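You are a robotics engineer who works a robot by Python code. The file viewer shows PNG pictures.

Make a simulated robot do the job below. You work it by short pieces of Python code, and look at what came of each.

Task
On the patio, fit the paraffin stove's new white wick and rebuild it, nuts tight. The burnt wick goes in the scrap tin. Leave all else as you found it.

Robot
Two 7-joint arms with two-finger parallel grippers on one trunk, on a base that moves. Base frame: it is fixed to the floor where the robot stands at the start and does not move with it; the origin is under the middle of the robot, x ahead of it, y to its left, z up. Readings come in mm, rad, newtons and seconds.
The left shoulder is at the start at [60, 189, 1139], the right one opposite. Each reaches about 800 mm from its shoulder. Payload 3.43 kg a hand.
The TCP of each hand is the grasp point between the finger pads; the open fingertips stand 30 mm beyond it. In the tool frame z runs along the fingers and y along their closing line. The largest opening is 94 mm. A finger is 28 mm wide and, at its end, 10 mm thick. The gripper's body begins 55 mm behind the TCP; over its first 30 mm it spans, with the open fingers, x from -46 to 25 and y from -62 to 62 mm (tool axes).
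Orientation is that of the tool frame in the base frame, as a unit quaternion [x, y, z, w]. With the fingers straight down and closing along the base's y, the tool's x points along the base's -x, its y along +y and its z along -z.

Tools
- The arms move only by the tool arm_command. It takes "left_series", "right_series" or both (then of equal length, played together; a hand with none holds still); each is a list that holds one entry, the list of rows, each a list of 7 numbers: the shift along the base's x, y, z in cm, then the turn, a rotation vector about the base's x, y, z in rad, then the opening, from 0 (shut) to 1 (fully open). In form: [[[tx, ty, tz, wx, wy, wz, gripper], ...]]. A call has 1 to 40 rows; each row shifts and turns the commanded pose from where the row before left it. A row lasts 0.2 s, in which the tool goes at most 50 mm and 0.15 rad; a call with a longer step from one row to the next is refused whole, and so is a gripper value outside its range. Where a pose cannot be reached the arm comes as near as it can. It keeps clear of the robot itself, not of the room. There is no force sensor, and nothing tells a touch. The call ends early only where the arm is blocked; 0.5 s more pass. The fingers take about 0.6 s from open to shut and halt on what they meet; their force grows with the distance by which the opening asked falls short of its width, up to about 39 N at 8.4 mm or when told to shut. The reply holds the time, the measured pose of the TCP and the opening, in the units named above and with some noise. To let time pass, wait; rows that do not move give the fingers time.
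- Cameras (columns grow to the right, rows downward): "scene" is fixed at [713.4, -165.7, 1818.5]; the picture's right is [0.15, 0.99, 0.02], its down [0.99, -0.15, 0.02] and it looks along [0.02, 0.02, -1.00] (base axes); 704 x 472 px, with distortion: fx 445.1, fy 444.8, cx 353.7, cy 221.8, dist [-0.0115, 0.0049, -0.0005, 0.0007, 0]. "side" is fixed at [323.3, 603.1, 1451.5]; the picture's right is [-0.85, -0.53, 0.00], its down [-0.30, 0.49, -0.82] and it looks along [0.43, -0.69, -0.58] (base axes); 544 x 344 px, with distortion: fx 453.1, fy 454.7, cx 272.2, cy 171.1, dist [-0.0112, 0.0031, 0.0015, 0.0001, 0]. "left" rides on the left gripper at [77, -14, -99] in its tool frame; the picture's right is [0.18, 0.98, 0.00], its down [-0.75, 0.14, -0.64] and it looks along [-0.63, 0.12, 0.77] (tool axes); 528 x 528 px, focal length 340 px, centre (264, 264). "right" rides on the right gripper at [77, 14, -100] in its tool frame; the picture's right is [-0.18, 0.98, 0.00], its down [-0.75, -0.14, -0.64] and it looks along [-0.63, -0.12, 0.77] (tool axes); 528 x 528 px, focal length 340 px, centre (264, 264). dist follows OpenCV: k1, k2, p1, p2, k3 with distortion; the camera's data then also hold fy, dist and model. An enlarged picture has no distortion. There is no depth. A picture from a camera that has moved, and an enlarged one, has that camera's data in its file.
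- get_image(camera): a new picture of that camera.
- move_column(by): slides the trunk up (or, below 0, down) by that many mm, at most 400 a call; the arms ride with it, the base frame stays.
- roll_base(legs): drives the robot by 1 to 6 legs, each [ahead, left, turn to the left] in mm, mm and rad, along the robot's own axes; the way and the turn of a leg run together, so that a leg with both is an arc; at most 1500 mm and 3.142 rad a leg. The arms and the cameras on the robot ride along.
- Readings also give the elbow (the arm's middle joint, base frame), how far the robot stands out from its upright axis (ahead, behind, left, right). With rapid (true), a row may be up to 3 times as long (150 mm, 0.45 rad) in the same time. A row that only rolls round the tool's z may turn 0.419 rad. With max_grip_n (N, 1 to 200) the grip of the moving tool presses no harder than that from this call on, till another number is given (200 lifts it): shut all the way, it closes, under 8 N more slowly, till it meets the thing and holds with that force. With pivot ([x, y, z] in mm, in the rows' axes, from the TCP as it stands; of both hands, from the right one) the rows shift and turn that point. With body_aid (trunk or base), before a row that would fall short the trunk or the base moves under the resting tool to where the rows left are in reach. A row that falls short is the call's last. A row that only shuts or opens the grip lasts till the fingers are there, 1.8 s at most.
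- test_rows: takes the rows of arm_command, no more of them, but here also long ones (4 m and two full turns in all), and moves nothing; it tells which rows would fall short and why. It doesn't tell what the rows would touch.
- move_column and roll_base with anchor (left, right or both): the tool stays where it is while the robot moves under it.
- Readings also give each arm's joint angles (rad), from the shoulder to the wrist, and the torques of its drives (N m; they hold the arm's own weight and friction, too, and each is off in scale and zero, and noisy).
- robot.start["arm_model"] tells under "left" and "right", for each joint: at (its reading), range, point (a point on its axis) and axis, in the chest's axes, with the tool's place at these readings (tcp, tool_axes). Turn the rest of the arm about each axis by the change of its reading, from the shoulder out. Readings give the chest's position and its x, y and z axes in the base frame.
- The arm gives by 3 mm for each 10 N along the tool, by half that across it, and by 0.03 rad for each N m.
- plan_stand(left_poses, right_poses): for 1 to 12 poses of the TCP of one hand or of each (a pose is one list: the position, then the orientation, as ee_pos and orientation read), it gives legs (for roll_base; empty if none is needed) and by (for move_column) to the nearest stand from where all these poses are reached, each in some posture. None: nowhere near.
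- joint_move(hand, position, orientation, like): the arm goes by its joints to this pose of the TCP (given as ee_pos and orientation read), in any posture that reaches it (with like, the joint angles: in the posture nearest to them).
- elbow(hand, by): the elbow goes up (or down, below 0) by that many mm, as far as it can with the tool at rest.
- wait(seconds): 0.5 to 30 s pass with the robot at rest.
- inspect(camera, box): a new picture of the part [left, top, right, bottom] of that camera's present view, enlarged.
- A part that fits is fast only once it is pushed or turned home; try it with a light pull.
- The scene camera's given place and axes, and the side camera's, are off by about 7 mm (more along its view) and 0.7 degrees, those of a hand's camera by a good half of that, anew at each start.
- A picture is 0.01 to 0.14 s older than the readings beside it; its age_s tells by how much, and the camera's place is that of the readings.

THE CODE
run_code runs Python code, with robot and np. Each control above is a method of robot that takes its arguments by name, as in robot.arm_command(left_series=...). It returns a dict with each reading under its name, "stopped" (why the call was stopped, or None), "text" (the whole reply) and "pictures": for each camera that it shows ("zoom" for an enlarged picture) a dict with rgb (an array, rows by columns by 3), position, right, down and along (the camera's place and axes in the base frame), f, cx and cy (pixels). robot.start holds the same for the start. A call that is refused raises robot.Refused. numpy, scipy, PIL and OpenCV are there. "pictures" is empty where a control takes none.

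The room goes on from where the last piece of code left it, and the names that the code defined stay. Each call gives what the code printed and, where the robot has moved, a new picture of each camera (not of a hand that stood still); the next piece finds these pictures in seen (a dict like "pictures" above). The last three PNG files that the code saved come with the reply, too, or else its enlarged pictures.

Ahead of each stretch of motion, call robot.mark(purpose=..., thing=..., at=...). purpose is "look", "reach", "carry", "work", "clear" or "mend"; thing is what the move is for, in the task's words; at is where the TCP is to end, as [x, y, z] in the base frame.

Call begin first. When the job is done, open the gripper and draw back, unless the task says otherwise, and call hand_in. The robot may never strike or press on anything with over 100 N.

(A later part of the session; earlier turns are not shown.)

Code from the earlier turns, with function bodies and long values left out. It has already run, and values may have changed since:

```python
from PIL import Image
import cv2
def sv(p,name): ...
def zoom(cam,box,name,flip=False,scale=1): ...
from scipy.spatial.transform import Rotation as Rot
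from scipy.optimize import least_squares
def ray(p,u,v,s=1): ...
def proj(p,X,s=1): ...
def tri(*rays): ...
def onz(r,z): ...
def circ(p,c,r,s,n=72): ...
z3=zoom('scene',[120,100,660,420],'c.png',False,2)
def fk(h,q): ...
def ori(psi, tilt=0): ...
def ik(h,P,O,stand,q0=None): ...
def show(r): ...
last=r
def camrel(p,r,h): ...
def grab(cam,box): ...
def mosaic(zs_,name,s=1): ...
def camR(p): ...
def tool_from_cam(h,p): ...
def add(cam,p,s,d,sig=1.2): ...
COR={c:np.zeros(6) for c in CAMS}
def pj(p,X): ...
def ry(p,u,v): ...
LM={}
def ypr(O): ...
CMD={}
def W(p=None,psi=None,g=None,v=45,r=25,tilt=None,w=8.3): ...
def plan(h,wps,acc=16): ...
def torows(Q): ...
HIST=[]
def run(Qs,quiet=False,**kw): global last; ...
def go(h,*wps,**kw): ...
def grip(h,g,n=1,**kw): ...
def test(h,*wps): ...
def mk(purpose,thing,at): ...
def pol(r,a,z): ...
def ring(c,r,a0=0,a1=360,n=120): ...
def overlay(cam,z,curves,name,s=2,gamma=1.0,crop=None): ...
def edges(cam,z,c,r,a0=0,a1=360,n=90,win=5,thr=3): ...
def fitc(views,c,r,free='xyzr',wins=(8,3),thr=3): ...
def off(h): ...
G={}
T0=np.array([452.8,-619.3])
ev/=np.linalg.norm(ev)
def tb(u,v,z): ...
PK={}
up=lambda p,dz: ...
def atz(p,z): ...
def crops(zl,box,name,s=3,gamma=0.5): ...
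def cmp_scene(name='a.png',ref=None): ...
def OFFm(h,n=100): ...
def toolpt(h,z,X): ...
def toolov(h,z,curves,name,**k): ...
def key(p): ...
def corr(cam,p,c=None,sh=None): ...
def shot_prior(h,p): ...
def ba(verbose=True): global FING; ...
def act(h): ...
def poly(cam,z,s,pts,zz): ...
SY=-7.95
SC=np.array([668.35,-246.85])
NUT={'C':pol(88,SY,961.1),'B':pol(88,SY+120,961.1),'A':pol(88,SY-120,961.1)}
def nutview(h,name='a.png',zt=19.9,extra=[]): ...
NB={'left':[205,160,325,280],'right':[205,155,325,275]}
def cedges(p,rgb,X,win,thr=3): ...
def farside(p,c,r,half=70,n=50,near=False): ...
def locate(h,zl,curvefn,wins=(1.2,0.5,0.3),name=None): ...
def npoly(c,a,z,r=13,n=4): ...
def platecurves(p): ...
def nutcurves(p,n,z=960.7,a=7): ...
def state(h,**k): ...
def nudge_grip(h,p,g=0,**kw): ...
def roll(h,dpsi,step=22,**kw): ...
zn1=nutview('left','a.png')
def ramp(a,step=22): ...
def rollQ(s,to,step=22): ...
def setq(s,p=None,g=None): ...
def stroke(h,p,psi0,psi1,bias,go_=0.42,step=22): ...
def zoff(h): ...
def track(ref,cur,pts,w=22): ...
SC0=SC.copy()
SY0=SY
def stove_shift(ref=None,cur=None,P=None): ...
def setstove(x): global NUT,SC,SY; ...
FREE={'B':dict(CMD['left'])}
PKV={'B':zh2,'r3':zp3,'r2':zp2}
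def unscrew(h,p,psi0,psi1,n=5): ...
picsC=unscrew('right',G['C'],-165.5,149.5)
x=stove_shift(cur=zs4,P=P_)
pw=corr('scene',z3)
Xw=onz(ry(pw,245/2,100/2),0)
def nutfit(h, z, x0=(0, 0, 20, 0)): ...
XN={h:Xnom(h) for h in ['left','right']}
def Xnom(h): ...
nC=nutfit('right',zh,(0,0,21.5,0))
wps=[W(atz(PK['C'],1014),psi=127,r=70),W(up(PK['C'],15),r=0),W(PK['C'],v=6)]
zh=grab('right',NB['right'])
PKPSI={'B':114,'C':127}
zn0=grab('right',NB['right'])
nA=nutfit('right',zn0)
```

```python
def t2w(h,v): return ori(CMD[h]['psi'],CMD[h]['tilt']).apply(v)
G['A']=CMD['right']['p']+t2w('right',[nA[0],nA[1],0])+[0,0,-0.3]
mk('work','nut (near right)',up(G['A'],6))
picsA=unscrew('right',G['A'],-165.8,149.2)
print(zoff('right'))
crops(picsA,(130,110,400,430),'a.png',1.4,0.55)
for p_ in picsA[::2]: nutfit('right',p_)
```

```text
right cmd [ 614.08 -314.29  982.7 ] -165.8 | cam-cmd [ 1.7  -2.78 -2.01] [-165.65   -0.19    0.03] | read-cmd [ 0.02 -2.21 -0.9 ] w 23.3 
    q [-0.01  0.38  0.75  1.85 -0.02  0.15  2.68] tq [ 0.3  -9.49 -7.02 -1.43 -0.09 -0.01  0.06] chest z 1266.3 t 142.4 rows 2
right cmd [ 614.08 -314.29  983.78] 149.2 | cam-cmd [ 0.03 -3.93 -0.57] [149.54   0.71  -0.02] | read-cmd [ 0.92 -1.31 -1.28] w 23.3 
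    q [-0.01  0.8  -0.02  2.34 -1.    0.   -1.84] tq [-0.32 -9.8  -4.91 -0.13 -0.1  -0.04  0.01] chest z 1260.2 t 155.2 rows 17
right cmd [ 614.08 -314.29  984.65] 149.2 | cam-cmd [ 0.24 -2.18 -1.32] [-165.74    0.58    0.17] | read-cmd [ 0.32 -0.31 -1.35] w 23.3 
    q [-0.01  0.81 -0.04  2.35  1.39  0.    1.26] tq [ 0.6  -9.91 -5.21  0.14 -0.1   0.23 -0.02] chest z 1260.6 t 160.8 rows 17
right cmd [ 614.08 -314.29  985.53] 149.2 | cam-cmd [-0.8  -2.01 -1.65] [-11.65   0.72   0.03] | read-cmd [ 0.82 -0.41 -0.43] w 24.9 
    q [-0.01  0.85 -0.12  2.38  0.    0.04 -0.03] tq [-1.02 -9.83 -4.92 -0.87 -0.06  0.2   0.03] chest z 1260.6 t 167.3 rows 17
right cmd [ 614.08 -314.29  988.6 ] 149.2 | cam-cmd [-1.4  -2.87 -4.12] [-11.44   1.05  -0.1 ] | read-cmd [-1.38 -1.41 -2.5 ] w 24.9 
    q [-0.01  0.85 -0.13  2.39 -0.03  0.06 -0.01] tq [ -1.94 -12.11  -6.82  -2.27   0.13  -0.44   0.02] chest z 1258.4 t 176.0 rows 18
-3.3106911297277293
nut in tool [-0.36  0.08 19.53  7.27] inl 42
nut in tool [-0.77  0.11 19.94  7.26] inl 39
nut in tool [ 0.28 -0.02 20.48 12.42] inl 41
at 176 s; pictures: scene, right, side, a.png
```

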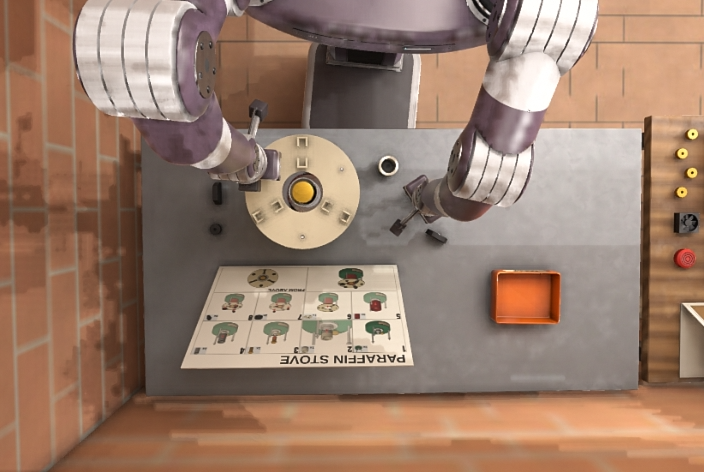

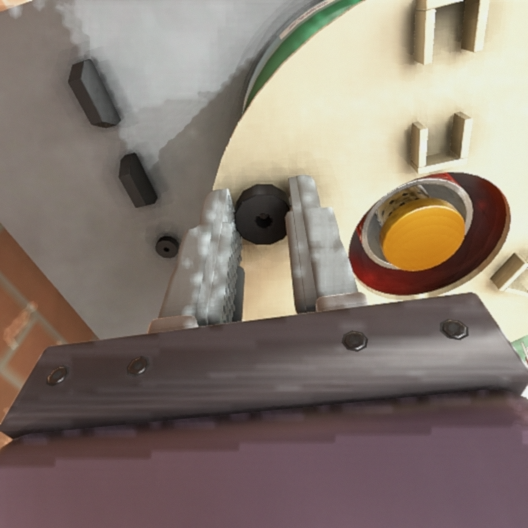

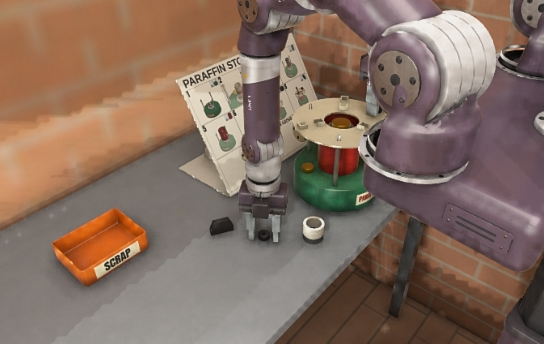

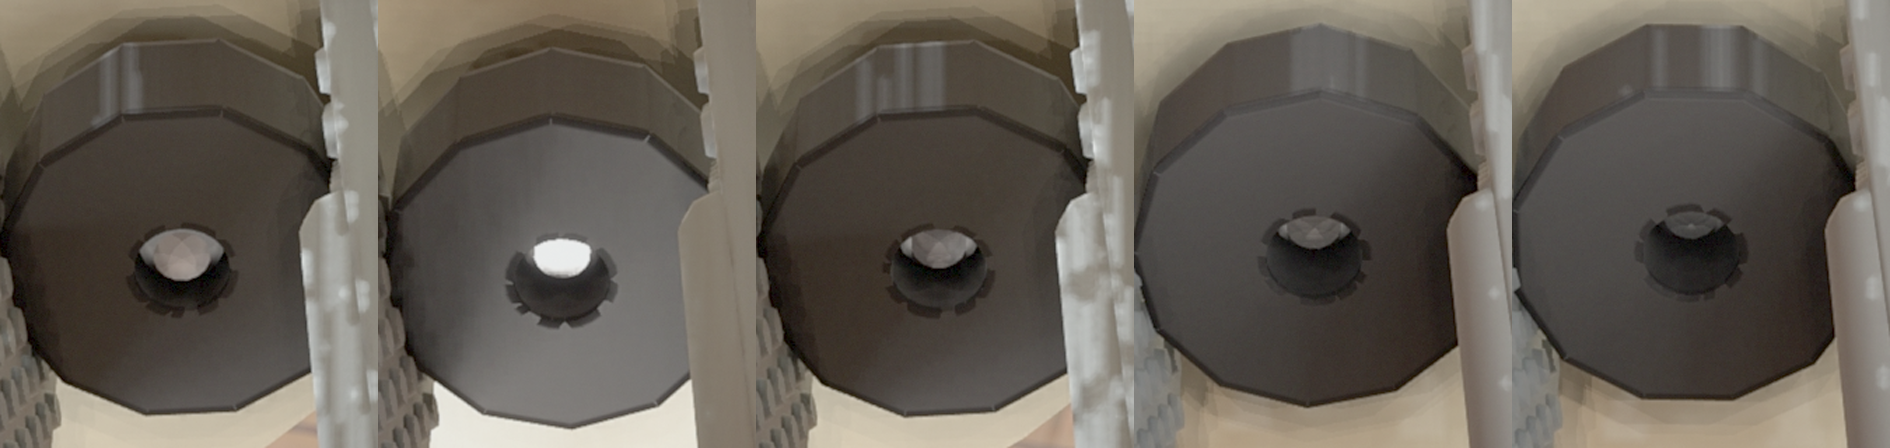

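```python
for x_ in HIST[-10:]:
    t=x_[2]['text'].split('\n'); extra=[l for l in t if not any(l.startswith(k) for k in ['left_','right_','clock','trunk','robot x','stands','chest'])]
    print(round(x_[1]['psi'],1),ypr(Rot.from_quat(x_[2]['right_orientation'])),np.array(x_[2]['right_joint angles']),x_[2]['right_gripper_width'],x_[2]['clock'],extra)
zs4=grab('scene',[235,125,415,255])
P_=np.array([np.r_[SC0+r*np.array([np.cos(np.radians(SY0+a)),np.sin(np.radians(SY0+a))]),955] for a in(180,60,-60) for r in(52,98)])
x=stove_shift(cur=zs4,P=P_)
print(last.keys())
```

```text
-165.8 [-165.75   -0.24    0.09] [-0.01  0.38  0.75  1.85 -0.02  0.15  2.68] 23.3 142.4 ["right joints allow a turn about the tool's z of: [0.349, -5.585]"]
149.2 [149.26   0.14   0.08] [-0.01  0.46  0.59  1.97 -0.02  0.12 -2.82] 23.3 146.4 ["right joints allow a turn about the tool's z of: [5.76, -0.175]"]
-165.8 [-165.52   -0.11   -0.01] [-0.01  0.68  0.2   2.21  0.03  0.05  2.62] 23.3 151.1 ["right joints allow a turn about the tool's z of: [0.349, -5.585]"]
149.2 [149.51   0.69  -0.07] [-0.01  0.8  -0.02  2.34 -1.    0.   -1.84] 23.3 155.2 ["right joints allow a turn about the tool's z of: [6.109, -0.349]"]
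-165.8 [-165.98    0.67    0.2 ] [-0.01  0.81 -0.03  2.35  1.4   0.    1.26] 23.3 160.5 ["right joints allow a turn about the tool's z of: [0.0, 0.0]"]
149.2 [-165.98    0.67    0.2 ] [-0.01  0.81 -0.04  2.35  1.39  0.    1.26] 23.3 160.8 ["right hand out of reach, approached as far as the arm can: row 1 (row 1: the arm can't take that pose from this posture; short by 0.0 mm and 0.14 rad)", "right joints allow a turn about the tool's z of: [3.142, -6.283]"]
-165.8 [32.63  0.83  0.01] [-0.02  0.86 -0.14  2.39  2.86 -0.04  2.62] 36.1 163.6 ['right hand out of reach, approached as far as the arm can: row 11 (row 11: joint 5 at its end (1 is at the shoulder); short by 1.0 mm and 0.314 rad)', "right joints allow a turn about the tool's z of: [0.349, -5.76]"]
149.2 [-11.59   0.7    0.04] [-0.01  0.85 -0.12  2.38  0.    0.04 -0.03] 24.9 167.3 ["right joints allow a turn about the tool's z of: [3.142, -3.142]"]
-165.8 [33.13  0.83  0.01] [-0.02  0.87 -0.15  2.4   2.84 -0.04  2.63] 24.9 172.0 ["right joints allow a turn about the tool's z of: [0.349, -5.76]"]
149.2 [-11.36   1.15   0.  ] [-0.01  0.85 -0.13  2.39 -0.03  0.06 -0.01] 24.9 176.0 ["right joints allow a turn about the tool's z of: [3.142, -3.142]"]
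stove shift [-1.16 -0.73] deg -0.98 q [0.93 0.91 0.88 0.93 0.91 0.91] res 0.13
dict_keys(['stopped', 'text', 'clock', 'left_ee_pos', 'left_orientation', 'left_gripper_width', 'left_joint angles', 'left_joint torques', 'left_elbow', 'right_ee_pos', 'right_orientation', 'right_gripper_width', 'right_joint angles', 'right_joint torques', 'right_elbow', "right joints allow a turn about the tool's z of", 'trunk travel left (down, up)', 'robot x, y, heading', 'stands out', 'chest position', 'chest axes', 'pictures'])
at 176 s; pictures: 268_zoom.png
```

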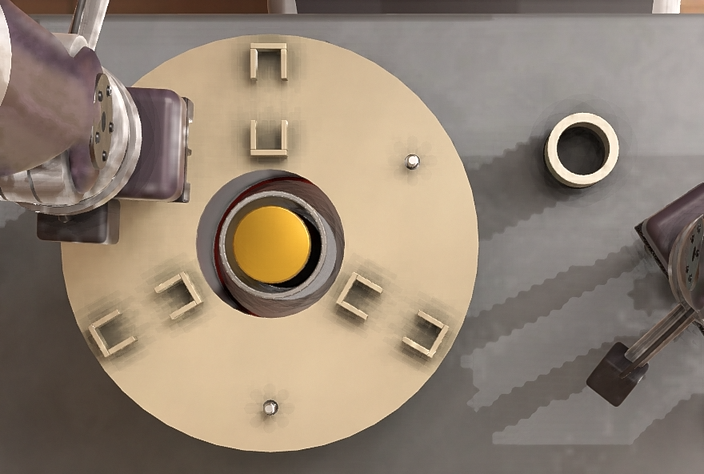

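```python
setstove(x)
_run=run
def run(Qs,quiet=False,**kw):
    global last
    n=max(len(Q) for Q in Qs.values())
    Qs={h:np.vstack([Q]+[Q[-1:]]*(n-len(Q))) for h,Q in Qs.items()}
    for i0 in range(0,n-1,40):
        args={h+'_series':[torows(Q[i0:i0+41])] for h,Q in Qs.items()}
        r=robot.arm_command(**args,**kw); last=r
        for h,Q in Qs.items():
            e=Q[min(i0+40,n-1)]; CMD[h]=dict(p=e[:3].copy(),psi=e[3],tilt=e[4],g=e[5])
        if r['stopped'] or 'out of reach' in r['text'] or 'short by' in r['text']: print('STOPPED',r['text']); raise RuntimeError('stopped')
    for h in Qs:
        p=r['pictures'].get(h) or robot.get_image(camera=h)['pictures'][h]
        P,O=tool_from_cam(h,p)
        HIST.append((h,dict(CMD[h]),{k:v for k,v in r.items() if k!='pictures'},{k:v for k,v in p.items() if k!='rgb'}))
        if not quiet: print(h,'cmd',CMD[h]['p'],round(CMD[h]['psi'],1),'| meas-cmd',(P+r[h+'_ee_pos'])/2-CMD[h]['p'],(ypr(O)+ypr(Rot.from_quat(r[h+'_orientation'])))/2,'w',r[h+'_gripper_width'],'\n    q',np.array(r[h+'_joint angles']),'tq',np.array(r[h+'_joint torques']),'cz',r['chest position'][2],'t',r['clock'])
    return r
CMD['right']['psi']=-11.6
for d in (160,215,260,315):
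    Q=[state('right')]; Q+=rollQ(Q[-1],-11.6+d)
    print(d,robot.test_rows(right_series=[torows(np.array(Q))])['text'])
nutfit('right',grab('right',NB['right']))
```

```text
160 every row is in reach
215 right hand would fall short: row 11 (row 11: the arm can't take that pose from this posture; short by 2.0 mm and 0.279 rad; another posture of the arm reaches the last pose; with body_aid the robot looks for a place from which the rows are in reach)
260 right hand would fall short: row 10, 11 (row 10: joint 7 at its end (1 is at the shoulder); short by 1.0 mm and 0.07 rad; another posture of the arm reaches the last pose; with body_aid the robot looks for a place from which the rows are in reach)
315 right hand would fall short: row 11 (row 11: the arm can't take that pose from this posture; short by 2.0 mm and 0.297 rad; another posture of the arm reaches the last pose; with body_aid the robot looks for a place from which the rows are in reach)
nut in tool [ 0.27 -0.02 20.49 12.42] inl 42
at 176 s; pictures: scene, side, 273_zoom.png
```

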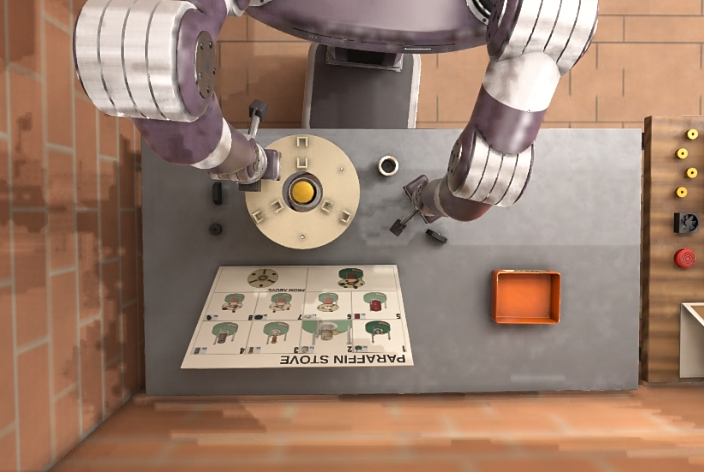

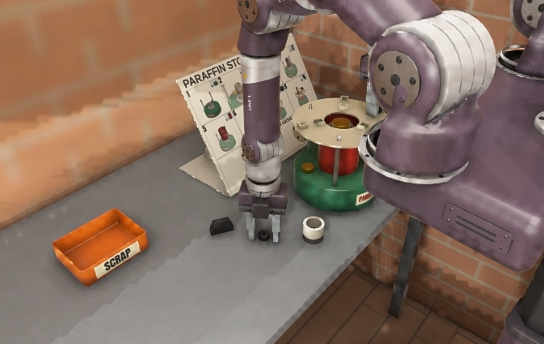

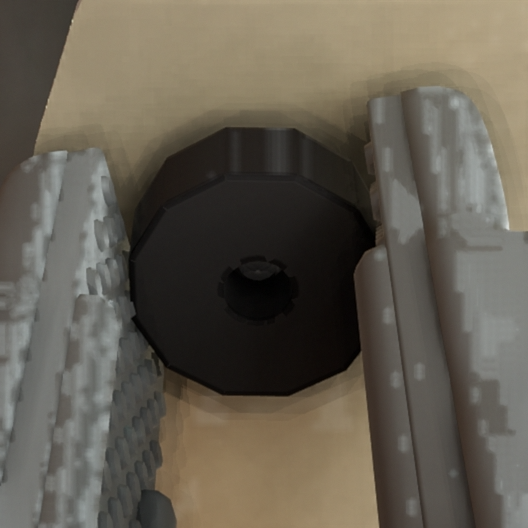

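```python
CMD['right']['tilt']=-0.75
mk('mend','nut (near right)',CMD['right']['p'])
Q=[state('right')]; Q+=rollQ(Q[-1],148.4); run({'right':np.array(Q)})
a2=grab('right',NB['right']); print(zoff('right')); nutfit('right',a2)
crops([picsA[-1],a2,picsC[-2],picsC[-1]],(130,110,400,430),'a.png',1.6,0.45)
```

```text
right cmd [ 614.08 -314.29  988.6 ] 148.4 | meas-cmd [-0.46 -3.73 -2.89] [148.73   0.86   0.17] w 24.9 
    q [-0.01  0.87 -0.19  2.44 -1.02  0.01 -1.81] tq [ -1.62 -12.08  -7.29  -2.41  -0.15  -1.51  -0.02] cz 1258.4 t 178.5
-2.887626962590275
nut in tool [ 0.37  0.13 20.37 12.45] inl 38
at 178 s; pictures: scene, right, side, a.png
```

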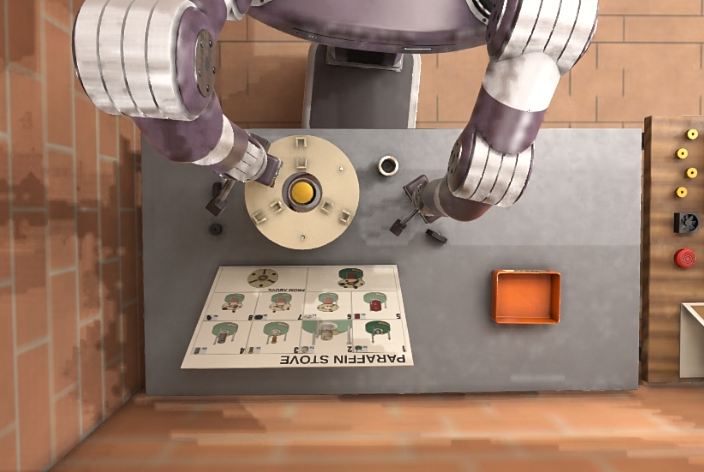

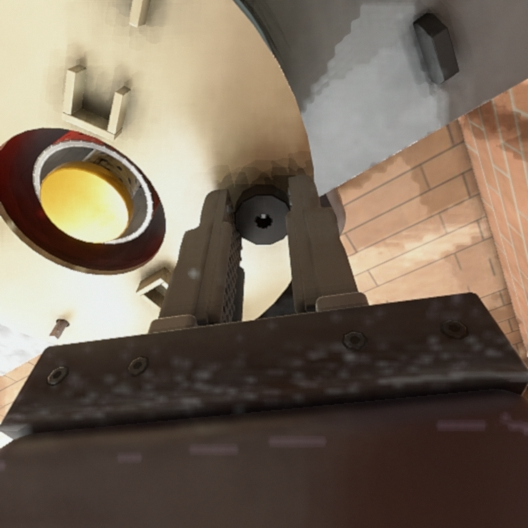

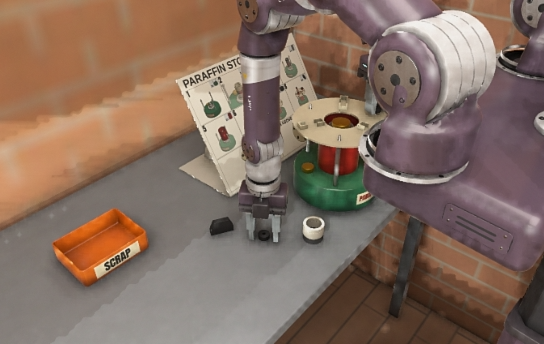

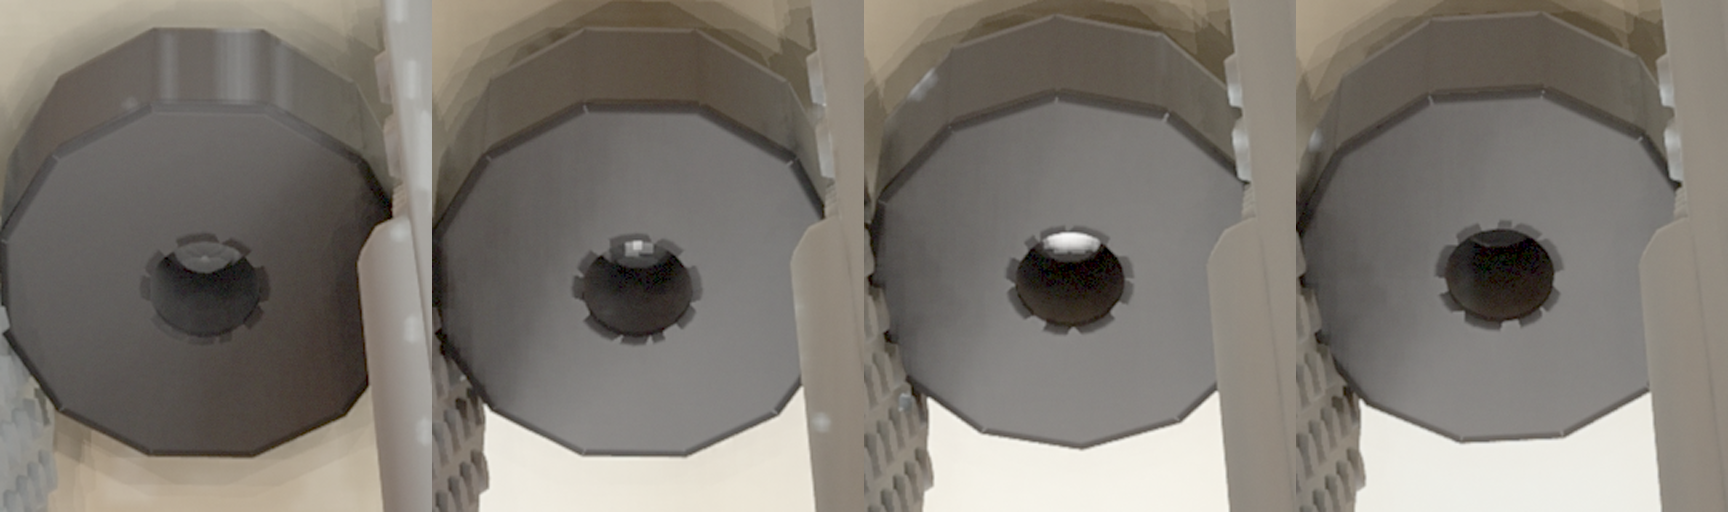

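```python
Q=[state('right')]; Q.append(setq(Q[-1],g=0.4)); t=setq(Q[-1],p=up(G['A'],3.9)); t[4]=0; Q.append(t); Q+=rollQ(Q[-1],-51.5,23.8); n1=len(Q); Q+=rollQ(Q[-1],148.4)
print(robot.test_rows(right_series=[torows(np.array(Q))])['text'])
run({'right':np.array(Q[:n1])})
a1=grab('right',NB['right']); nA=nutfit('right',a1)
Q=[state('right')]; Q.append(setq(Q[-1],p=Q[-1][:3]+t2w('right',[nA[0],nA[1],0]))); Q.append(setq(Q[-1],g=0)); Q.append(setq(Q[-1],p=up(Q[-1][:3],2))); Q+=rollQ(Q[-1],148.4)
print(robot.test_rows(right_series=[torows(np.array(Q))])['text'])
```

```text
every row is in reach
right cmd [ 614.08 -314.29  986.6 ] -51.5 | meas-cmd [-1.37 -1.97 -1.5 ] [-52.2    0.39   0.27] w 37.8 
    q [-0.    0.88 -0.21  2.44  0.25  0.03  0.41] tq [ -0.16 -10.54  -5.62  -1.26  -0.03   0.18  -0.02] cz 1254.3 t 182.4
nut in tool [-2.33 -1.58 19.33 -9.18] inl 42
every row is in reach
at 182 s; pictures: scene, right, side, 282_zoom.png
```

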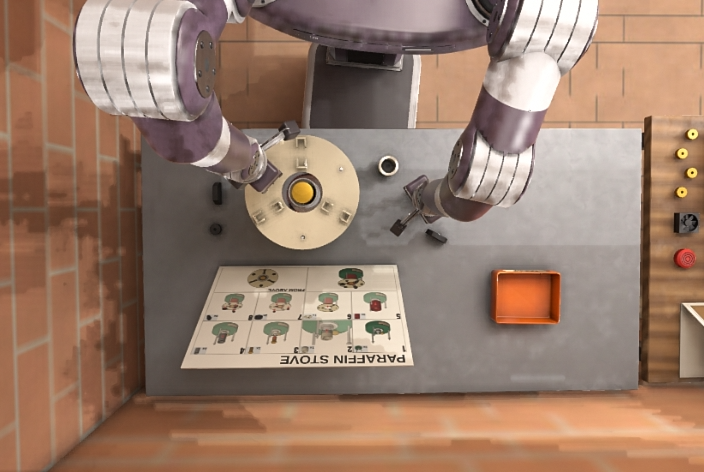

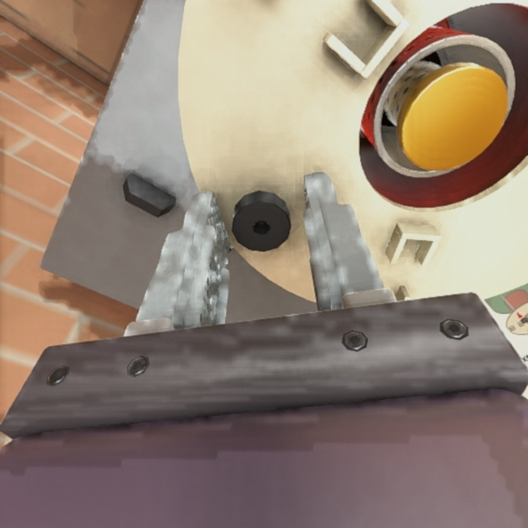

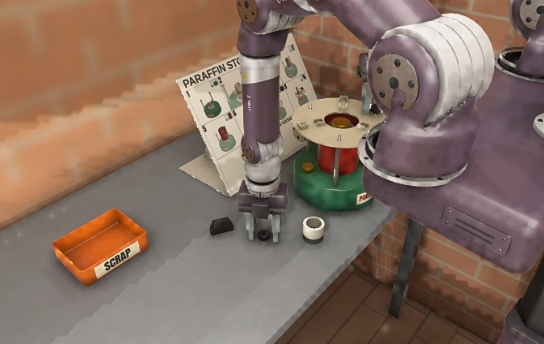

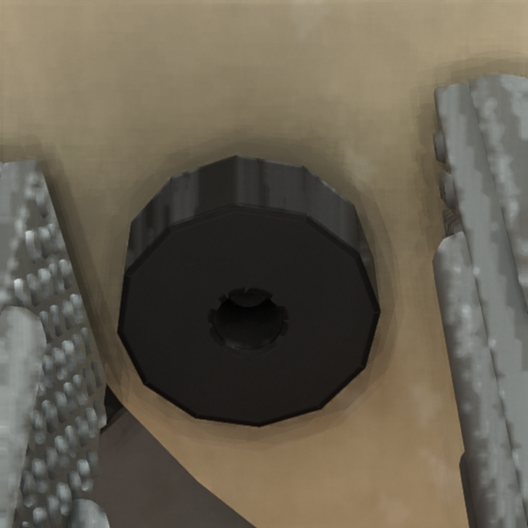

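```python
mk('work','nut (near right)',Q[-1][:3])
run({'right':np.array(Q)})
a2=grab('right',NB['right']); print(zoff('right')); nA=nutfit('right',a2)
crops([a1,a2,picsC[-1]],(130,110,400,430),'a.png',1.6,0.45)
x=stove_shift(P=P_)
```

```text
right cmd [ 614.3 -317.1  988.6] 148.4 | meas-cmd [-0.62 -1.29 -2.59] [148.17   0.29   0.77] w 22.9 
    q [-0.01  0.86 -0.19  2.43 -0.4   0.04 -2.42] tq [  0.27 -10.51  -5.38  -0.84   0.01   0.28   0.09] cz 1254.3 t 185.8
-2.5863092570576782
nut in tool [-0.19  0.02 19.07 -7.74] inl 35
stove shift [-0.25 -1.76] deg 0.02 q [0.91 0.93 0.92 0.95 0.92 0.94] res 0.06
at 186 s; pictures: scene, right, side, a.png
```

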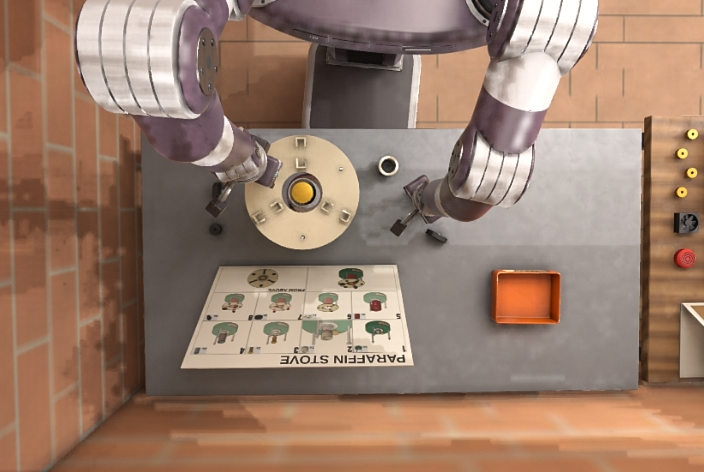

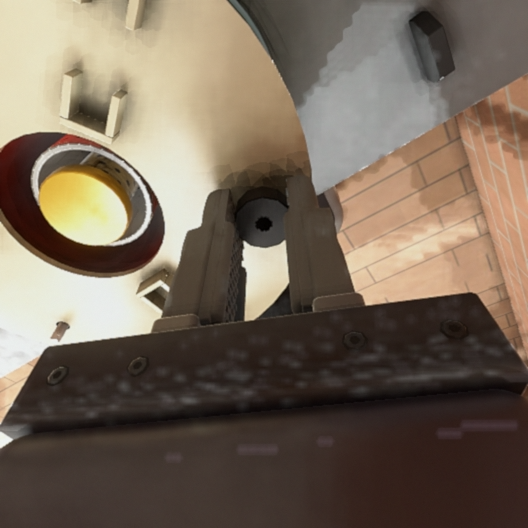

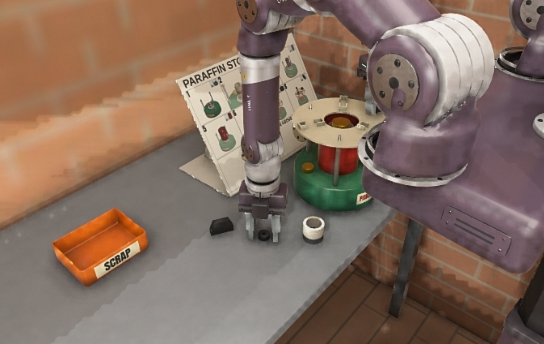

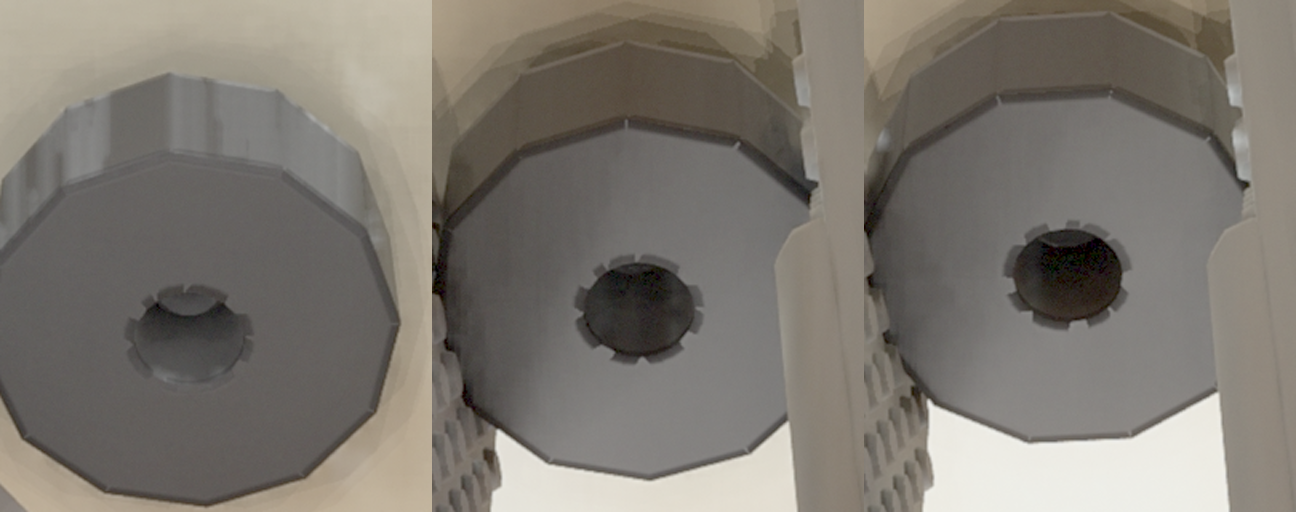

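```python
setstove(x); print(SC,SY)
EFIX={'left':None,'right':None}
def torows(Q,E=None):
    rows=[]; n=len(Q)-1
    Os=[ori(q[3],q[4])*(Rot.from_rotvec(E*max(0,1-k/max(1,min(n,8)))) if E is not None else Rot.identity()) for k,q in enumerate(Q)]
    for k,(a,b) in enumerate(zip(Q[:-1],Q[1:])):
        rv=(Os[k+1]*Os[k].inv()).as_rotvec()
        rows.append([float(x) for x in np.r_[(b[:3]-a[:3])/10,rv,np.clip(b[5],0,1)]])
    return rows
def oerr(h):
    x=[x for x in HIST if x[0]==h][-1]; Oc=ori(CMD[h]['psi'],CMD[h]['tilt'])
    return np.mean([(Oc.inv()*O).as_rotvec() for O in (Rot.from_matrix(tool_from_cam(h,x[3])[1]),Rot.from_quat(x[2][h+'_orientation']))],0)
def run(Qs,quiet=False,**kw):
    global last
    n=max(len(Q) for Q in Qs.values())
    Qs={h:np.vstack([Q]+[Q[-1:]]*(n-len(Q))) for h,Q in Qs.items()}
    for i0 in range(0,n-1,40):
        args={h+'_series':[torows(Q[i0:i0+41],EFIX[h])] for h,Q in Qs.items()}
        r=robot.arm_command(**args,**kw); last=r
        for h,Q in Qs.items():
            e=Q[min(i0+40,n-1)]; CMD[h]=dict(p=e[:3].copy(),psi=e[3],tilt=e[4],g=e[5]); EFIX[h]=None
        if r['stopped'] or 'out of reach' in r['text'] or 'short by' in r['text']: print('STOPPED',r['text']); raise RuntimeError('stopped')
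    for h in Qs:
        p=r['pictures'].get(h) or robot.get_image(camera=h)['pictures'][h]
        P,O=tool_from_cam(h,p)
        HIST.append((h,dict(CMD[h]),{k:v for k,v in r.items() if k!='pictures'},{k:v for k,v in p.items() if k!='rgb'}))
        if not quiet: print(h,'cmd',CMD[h]['p'],round(CMD[h]['psi'],1),'| meas-cmd',(P+r[h+'_ee_pos'])/2-CMD[h]['p'],'oerr',np.degrees(oerr(h)),'w',r[h+'_gripper_width'],'\n    q',np.array(r[h+'_joint angles']),'tq',np.array(r[h+'_joint torques']),'cz',r['chest position'][2],'t',r['clock'])
    return r
FREE['A']=dict(CMD['right'])
PK['A']=tb(205,100,759.7+19.1+14+0.2+1.6); PKPSI['A']=105
mk('carry','nut (near right)',PK['A'])
go('right',W(up(CMD['right']['p'],20),v=5))
EFIX['right']=oerr('right')
wps=[W(up(CMD['right']['p'],12),r=10),W(atz(PK['A'],1015),psi=105,r=70,w=7.5),W(up(PK['A'],15),r=0),W(up(PK['A'],1.5),v=6)]
print(test('right',*wps))
go('right',*wps)
zh=grab('right',NB['right']); nutfit('right',zh)
```

```text
[ 668.1  -248.61] -7.934828581176518
right cmd [ 614.3 -317.1 1008.6] 148.4 | meas-cmd [-0.08 -2.12 -2.52] oerr [-0.32  0.09  0.4 ] w 22.9 
    q [-0.01  0.8  -0.22  2.46 -0.06  0.1  -2.77] tq [ 0.29 -9.93 -5.47 -1.58 -0.02  0.07  0.03] cz 1254.3 t 187.2
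every row is in reach
right cmd [ 670.56 -551.42  796.1 ] 105.0 | meas-cmd [-1.69 -1.42 -1.13] oerr [-0.05 -0.01 -0.11] w 22.9 
    q [ 0.49  1.62 -0.19  1.32 -0.    0.39 -2.57] tq [  0.03 -13.42  -7.33  -2.83  -0.15  -0.24   0.04] cz 1254.4 t 190.4
nut in tool [ 0.03  0.08 20.85 22.37] inl 43
at 190 s; pictures: scene, right, side, 295_zoom.png
```

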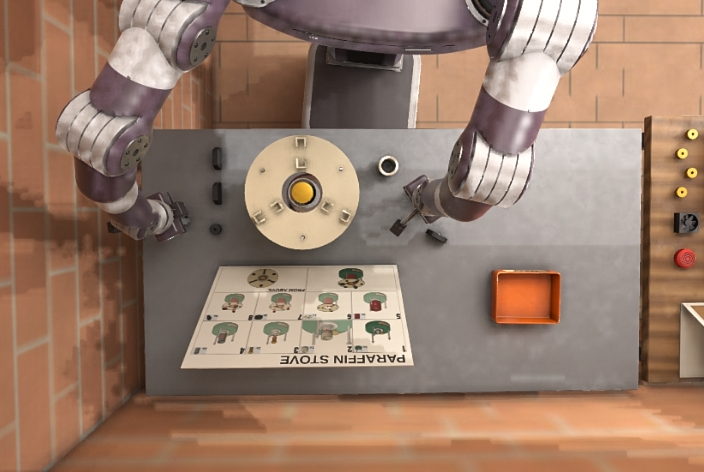

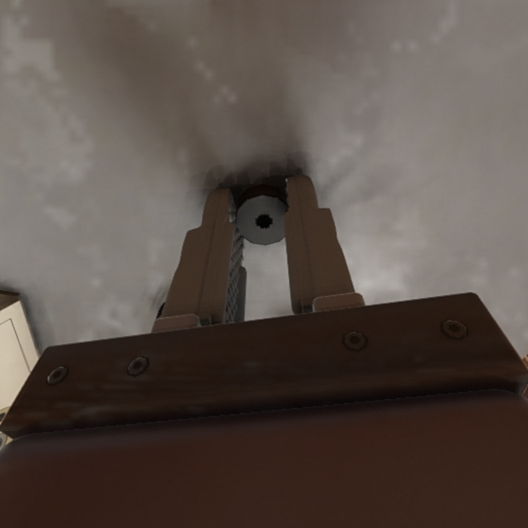

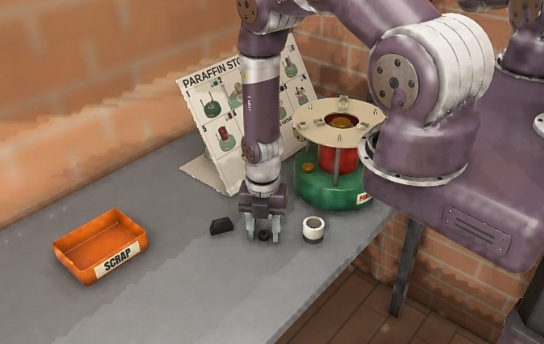

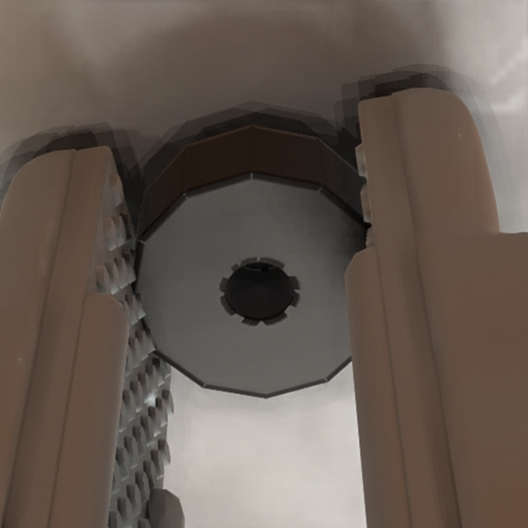

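```python
PK['A']=CMD['right']['p'].copy()
mk('clear','nut (near right)',PK['A'])
grip('right',0.45,quiet=True)
PKV['A']=grab('right',NB['right']); nutfit('right',PKV['A'])
G['plate']=pol(74.75,SY,968.2)-[0,-1.3,-2]
wps=[W(atz(PK['A'],1020),psi=95,r=70),W(atz(G['plate'],1020),psi=SY+90,g=0.86,r=15),W(atz(G['plate'],990),v=15)]
print(test('right',*wps))
mk('reach','top plate',G['plate'])
go('right',*wps)
def studcurves(p):
    out=[]
    for n in 'ABC': out+=[ring(atz(NUT[n],947.2),4,n=14)]
    return out
zl_=[grab('right',[140,90,370,320]),grab('right',[310,60,528,278])]
locate('right',zl_,lambda p:platecurves(p),name='a.png')
print(act('right')-pol(74.75,SY,988))
```

```text
nut in tool [ 0.44  0.04 19.44 22.39] inl 48
every row is in reach
right cmd [ 742.13 -257.63  990.  ] 82.1 | meas-cmd [ 0.34 -2.21 -0.56] oerr [-0.39  0.24 -0.06] w 80.9 
    q [-0.22  0.94 -0.08  1.86 -0.01  0.43 -1.45] tq [  0.19 -13.43  -7.57  -2.65  -0.02   0.04   0.01] cz 1254.3 t 195.2
shot [-0.6   3.46  0.13  0.77  1.51 -1.01] n 208 med mm 0.05 tcp [ 742.81 -259.16  988.46]
[ 0.68 -0.23  0.46]
at 195 s; pictures: scene, right, side, a.png
```

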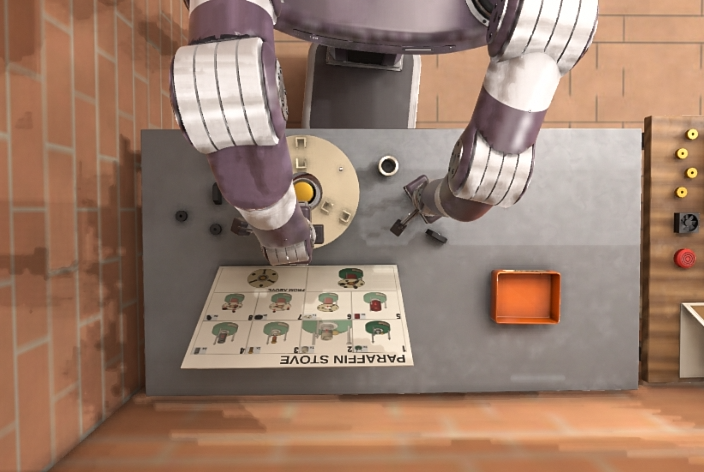

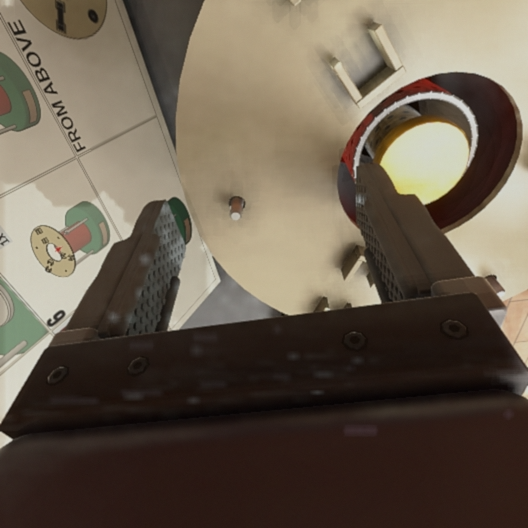

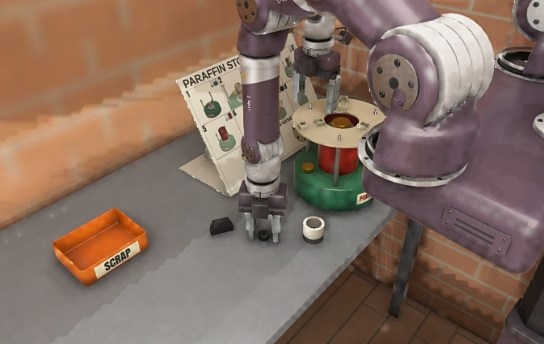

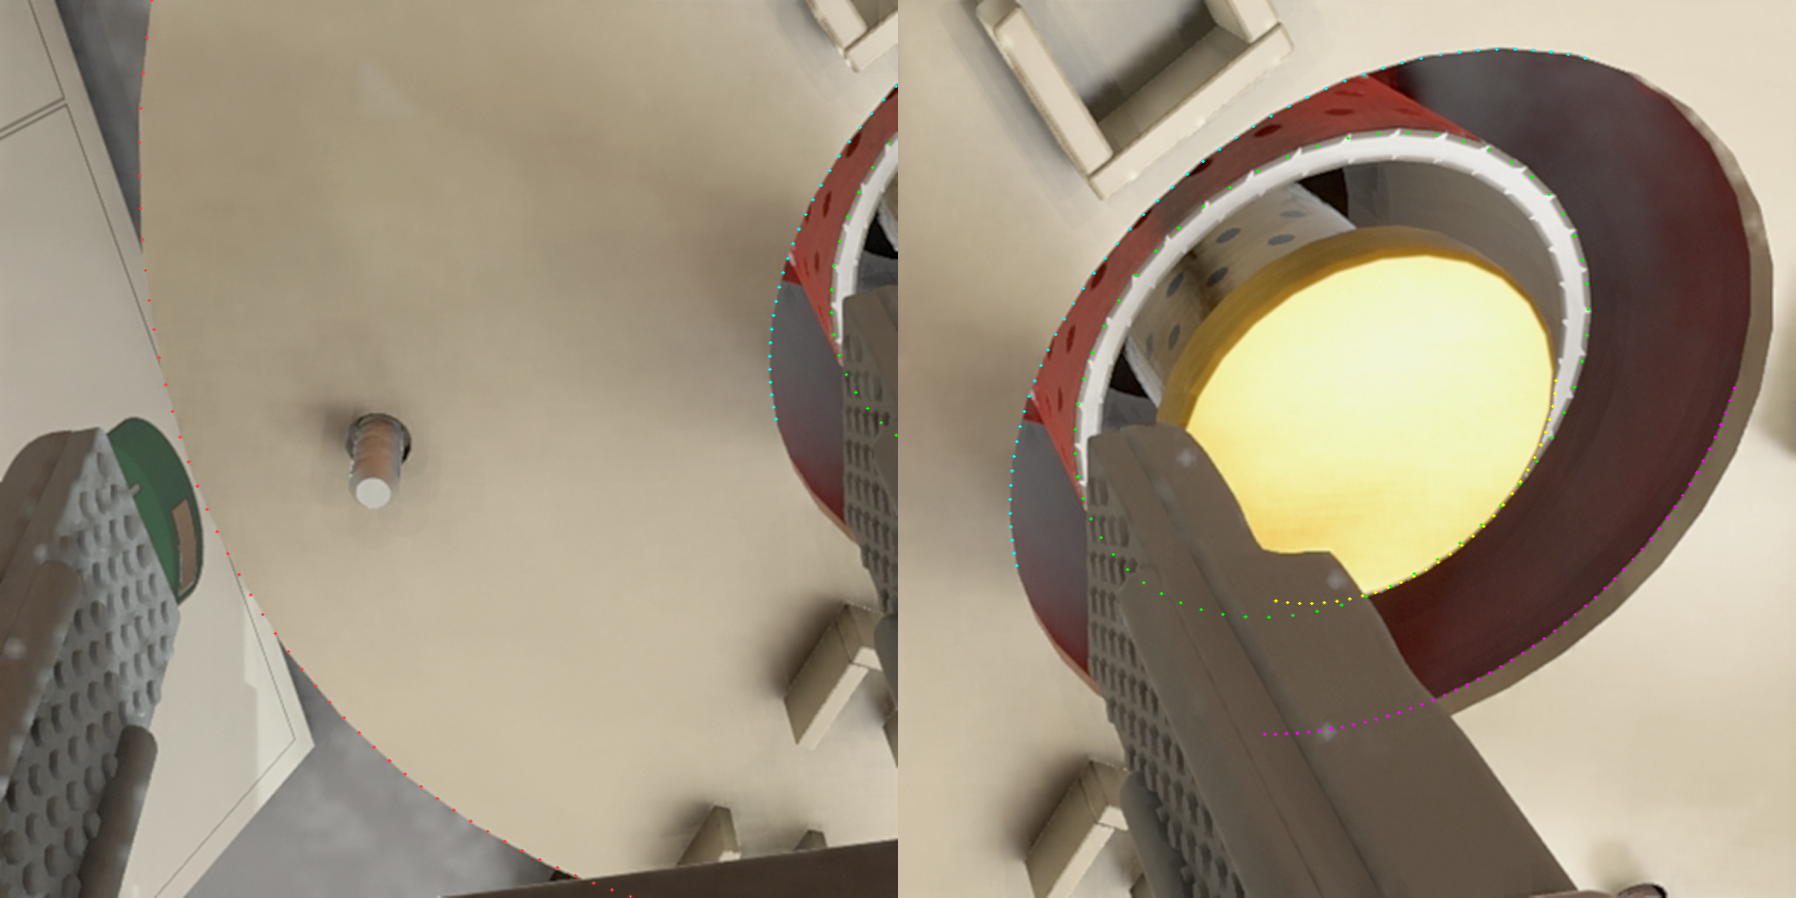

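```python
G['plate']=CMD['right']['p']+[-0.6,0.2,-20.5]
go('right',W(G['plate'],v=7))
PB=[[140,90,370,320],[310,100,528,318]]
pv0=[grab('right',b) for b in PB]
locate('right',pv0,lambda p:platecurves(p)); print(act('right')-pol(74.75,SY,968.2))
grip('right',0)
pv1=[grab('right',b) for b in PB]
im=np.vstack([np.hstack([z['rgb'] for z in pv]) for pv in (pv0,pv1)]); Image.fromarray(cv2.resize(im,None,fx=1.3,fy=1.3,interpolation=cv2.INTER_CUBIC)).save('a.png')
zsP=grab('scene',[235,125,415,255])
```

```text
right cmd [ 741.53 -257.43  969.5 ] 82.1 | meas-cmd [ 0.83 -2.15 -1.4 ] oerr [-0.49  0.25 -0.08] w 80.9 
    q [-0.22  0.99 -0.07  1.84 -0.01  0.39 -1.45] tq [  0.02 -13.67  -7.99  -2.42   0.    -0.02   0.01] cz 1254.3 t 196.3
shot [-0.58 -1.02 -0.26  0.22  1.74  0.58] n 159 med mm 0.09 tcp [ 742.35 -258.51  968.27]
[0.22 0.42 0.07]
right cmd [ 741.53 -257.43  969.5 ] 82.1 | meas-cmd [ 0.33 -2.87 -1.49] oerr [-0.1   0.3   0.09] w 74.1 
    q [-0.22  0.98 -0.06  1.84 -0.01  0.38 -1.45] tq [  0.19 -12.95  -7.73  -2.99   0.18   0.23  -0.08] cz 1254.3 t 197.3
at 197 s; pictures: scene, right, side, a.png
```

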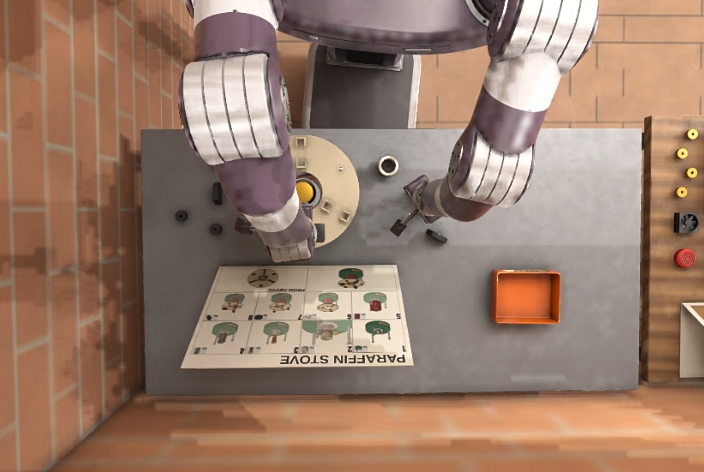

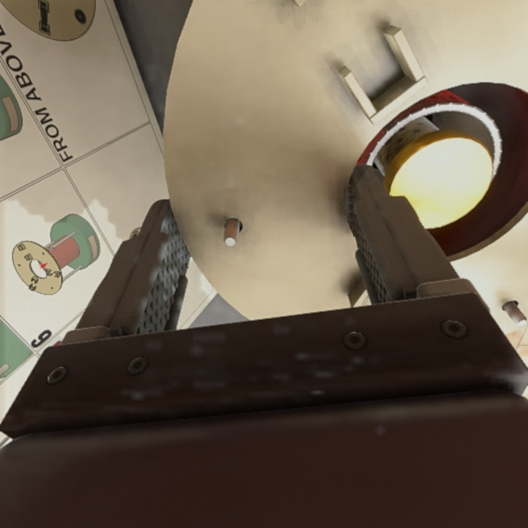

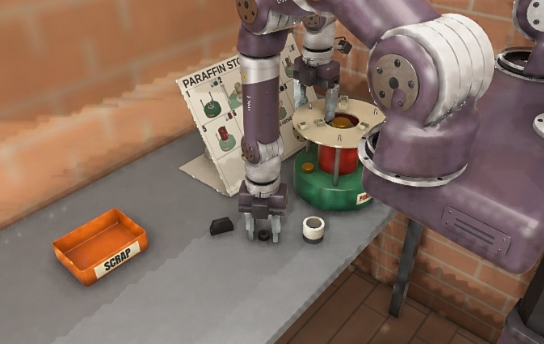

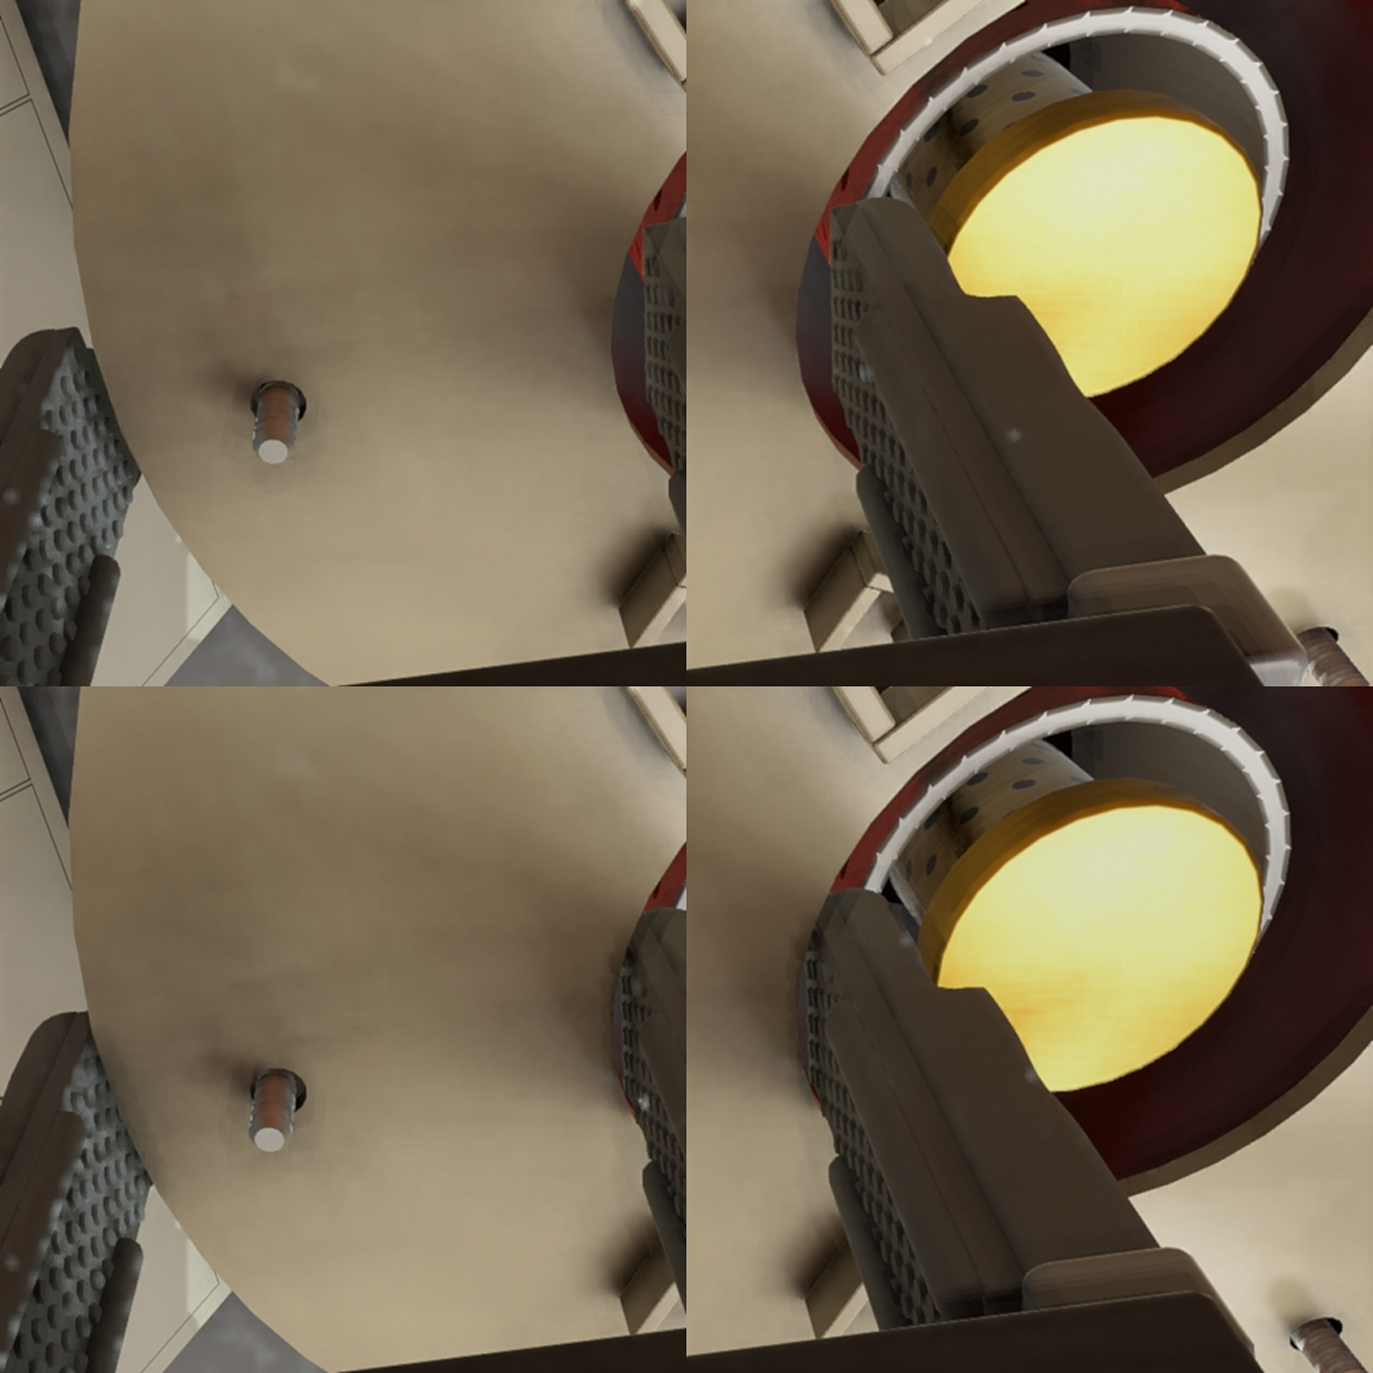

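```python
mk('carry','top plate',up(G['plate'],22))
go('right',W(up(G['plate'],22),v=3))
pv2=[grab('right',b) for b in PB]
im=np.hstack([z['rgb'] for z in pv2]); Image.fromarray(cv2.resize(im,None,fx=1.3,fy=1.3,interpolation=cv2.INTER_CUBIC)).save('a.png')
zdP=zoom('side',[285,80,385,170],'b.png',False,2)
zsP2=grab('scene',[235,125,415,255])
```

```text
right cmd [ 741.53 -257.43  991.5 ] 82.1 | meas-cmd [-1.11 -0.42 -1.06] oerr [0.17 0.31 0.01] w 74.1 
    q [-0.22  0.92 -0.07  1.87 -0.01  0.41 -1.44] tq [ -0.08 -13.77  -8.58  -3.09  -0.02   0.4   -0.05] cz 1254.3 t 199.2
at 199 s; pictures: scene, right, side, a.png, b.png
```

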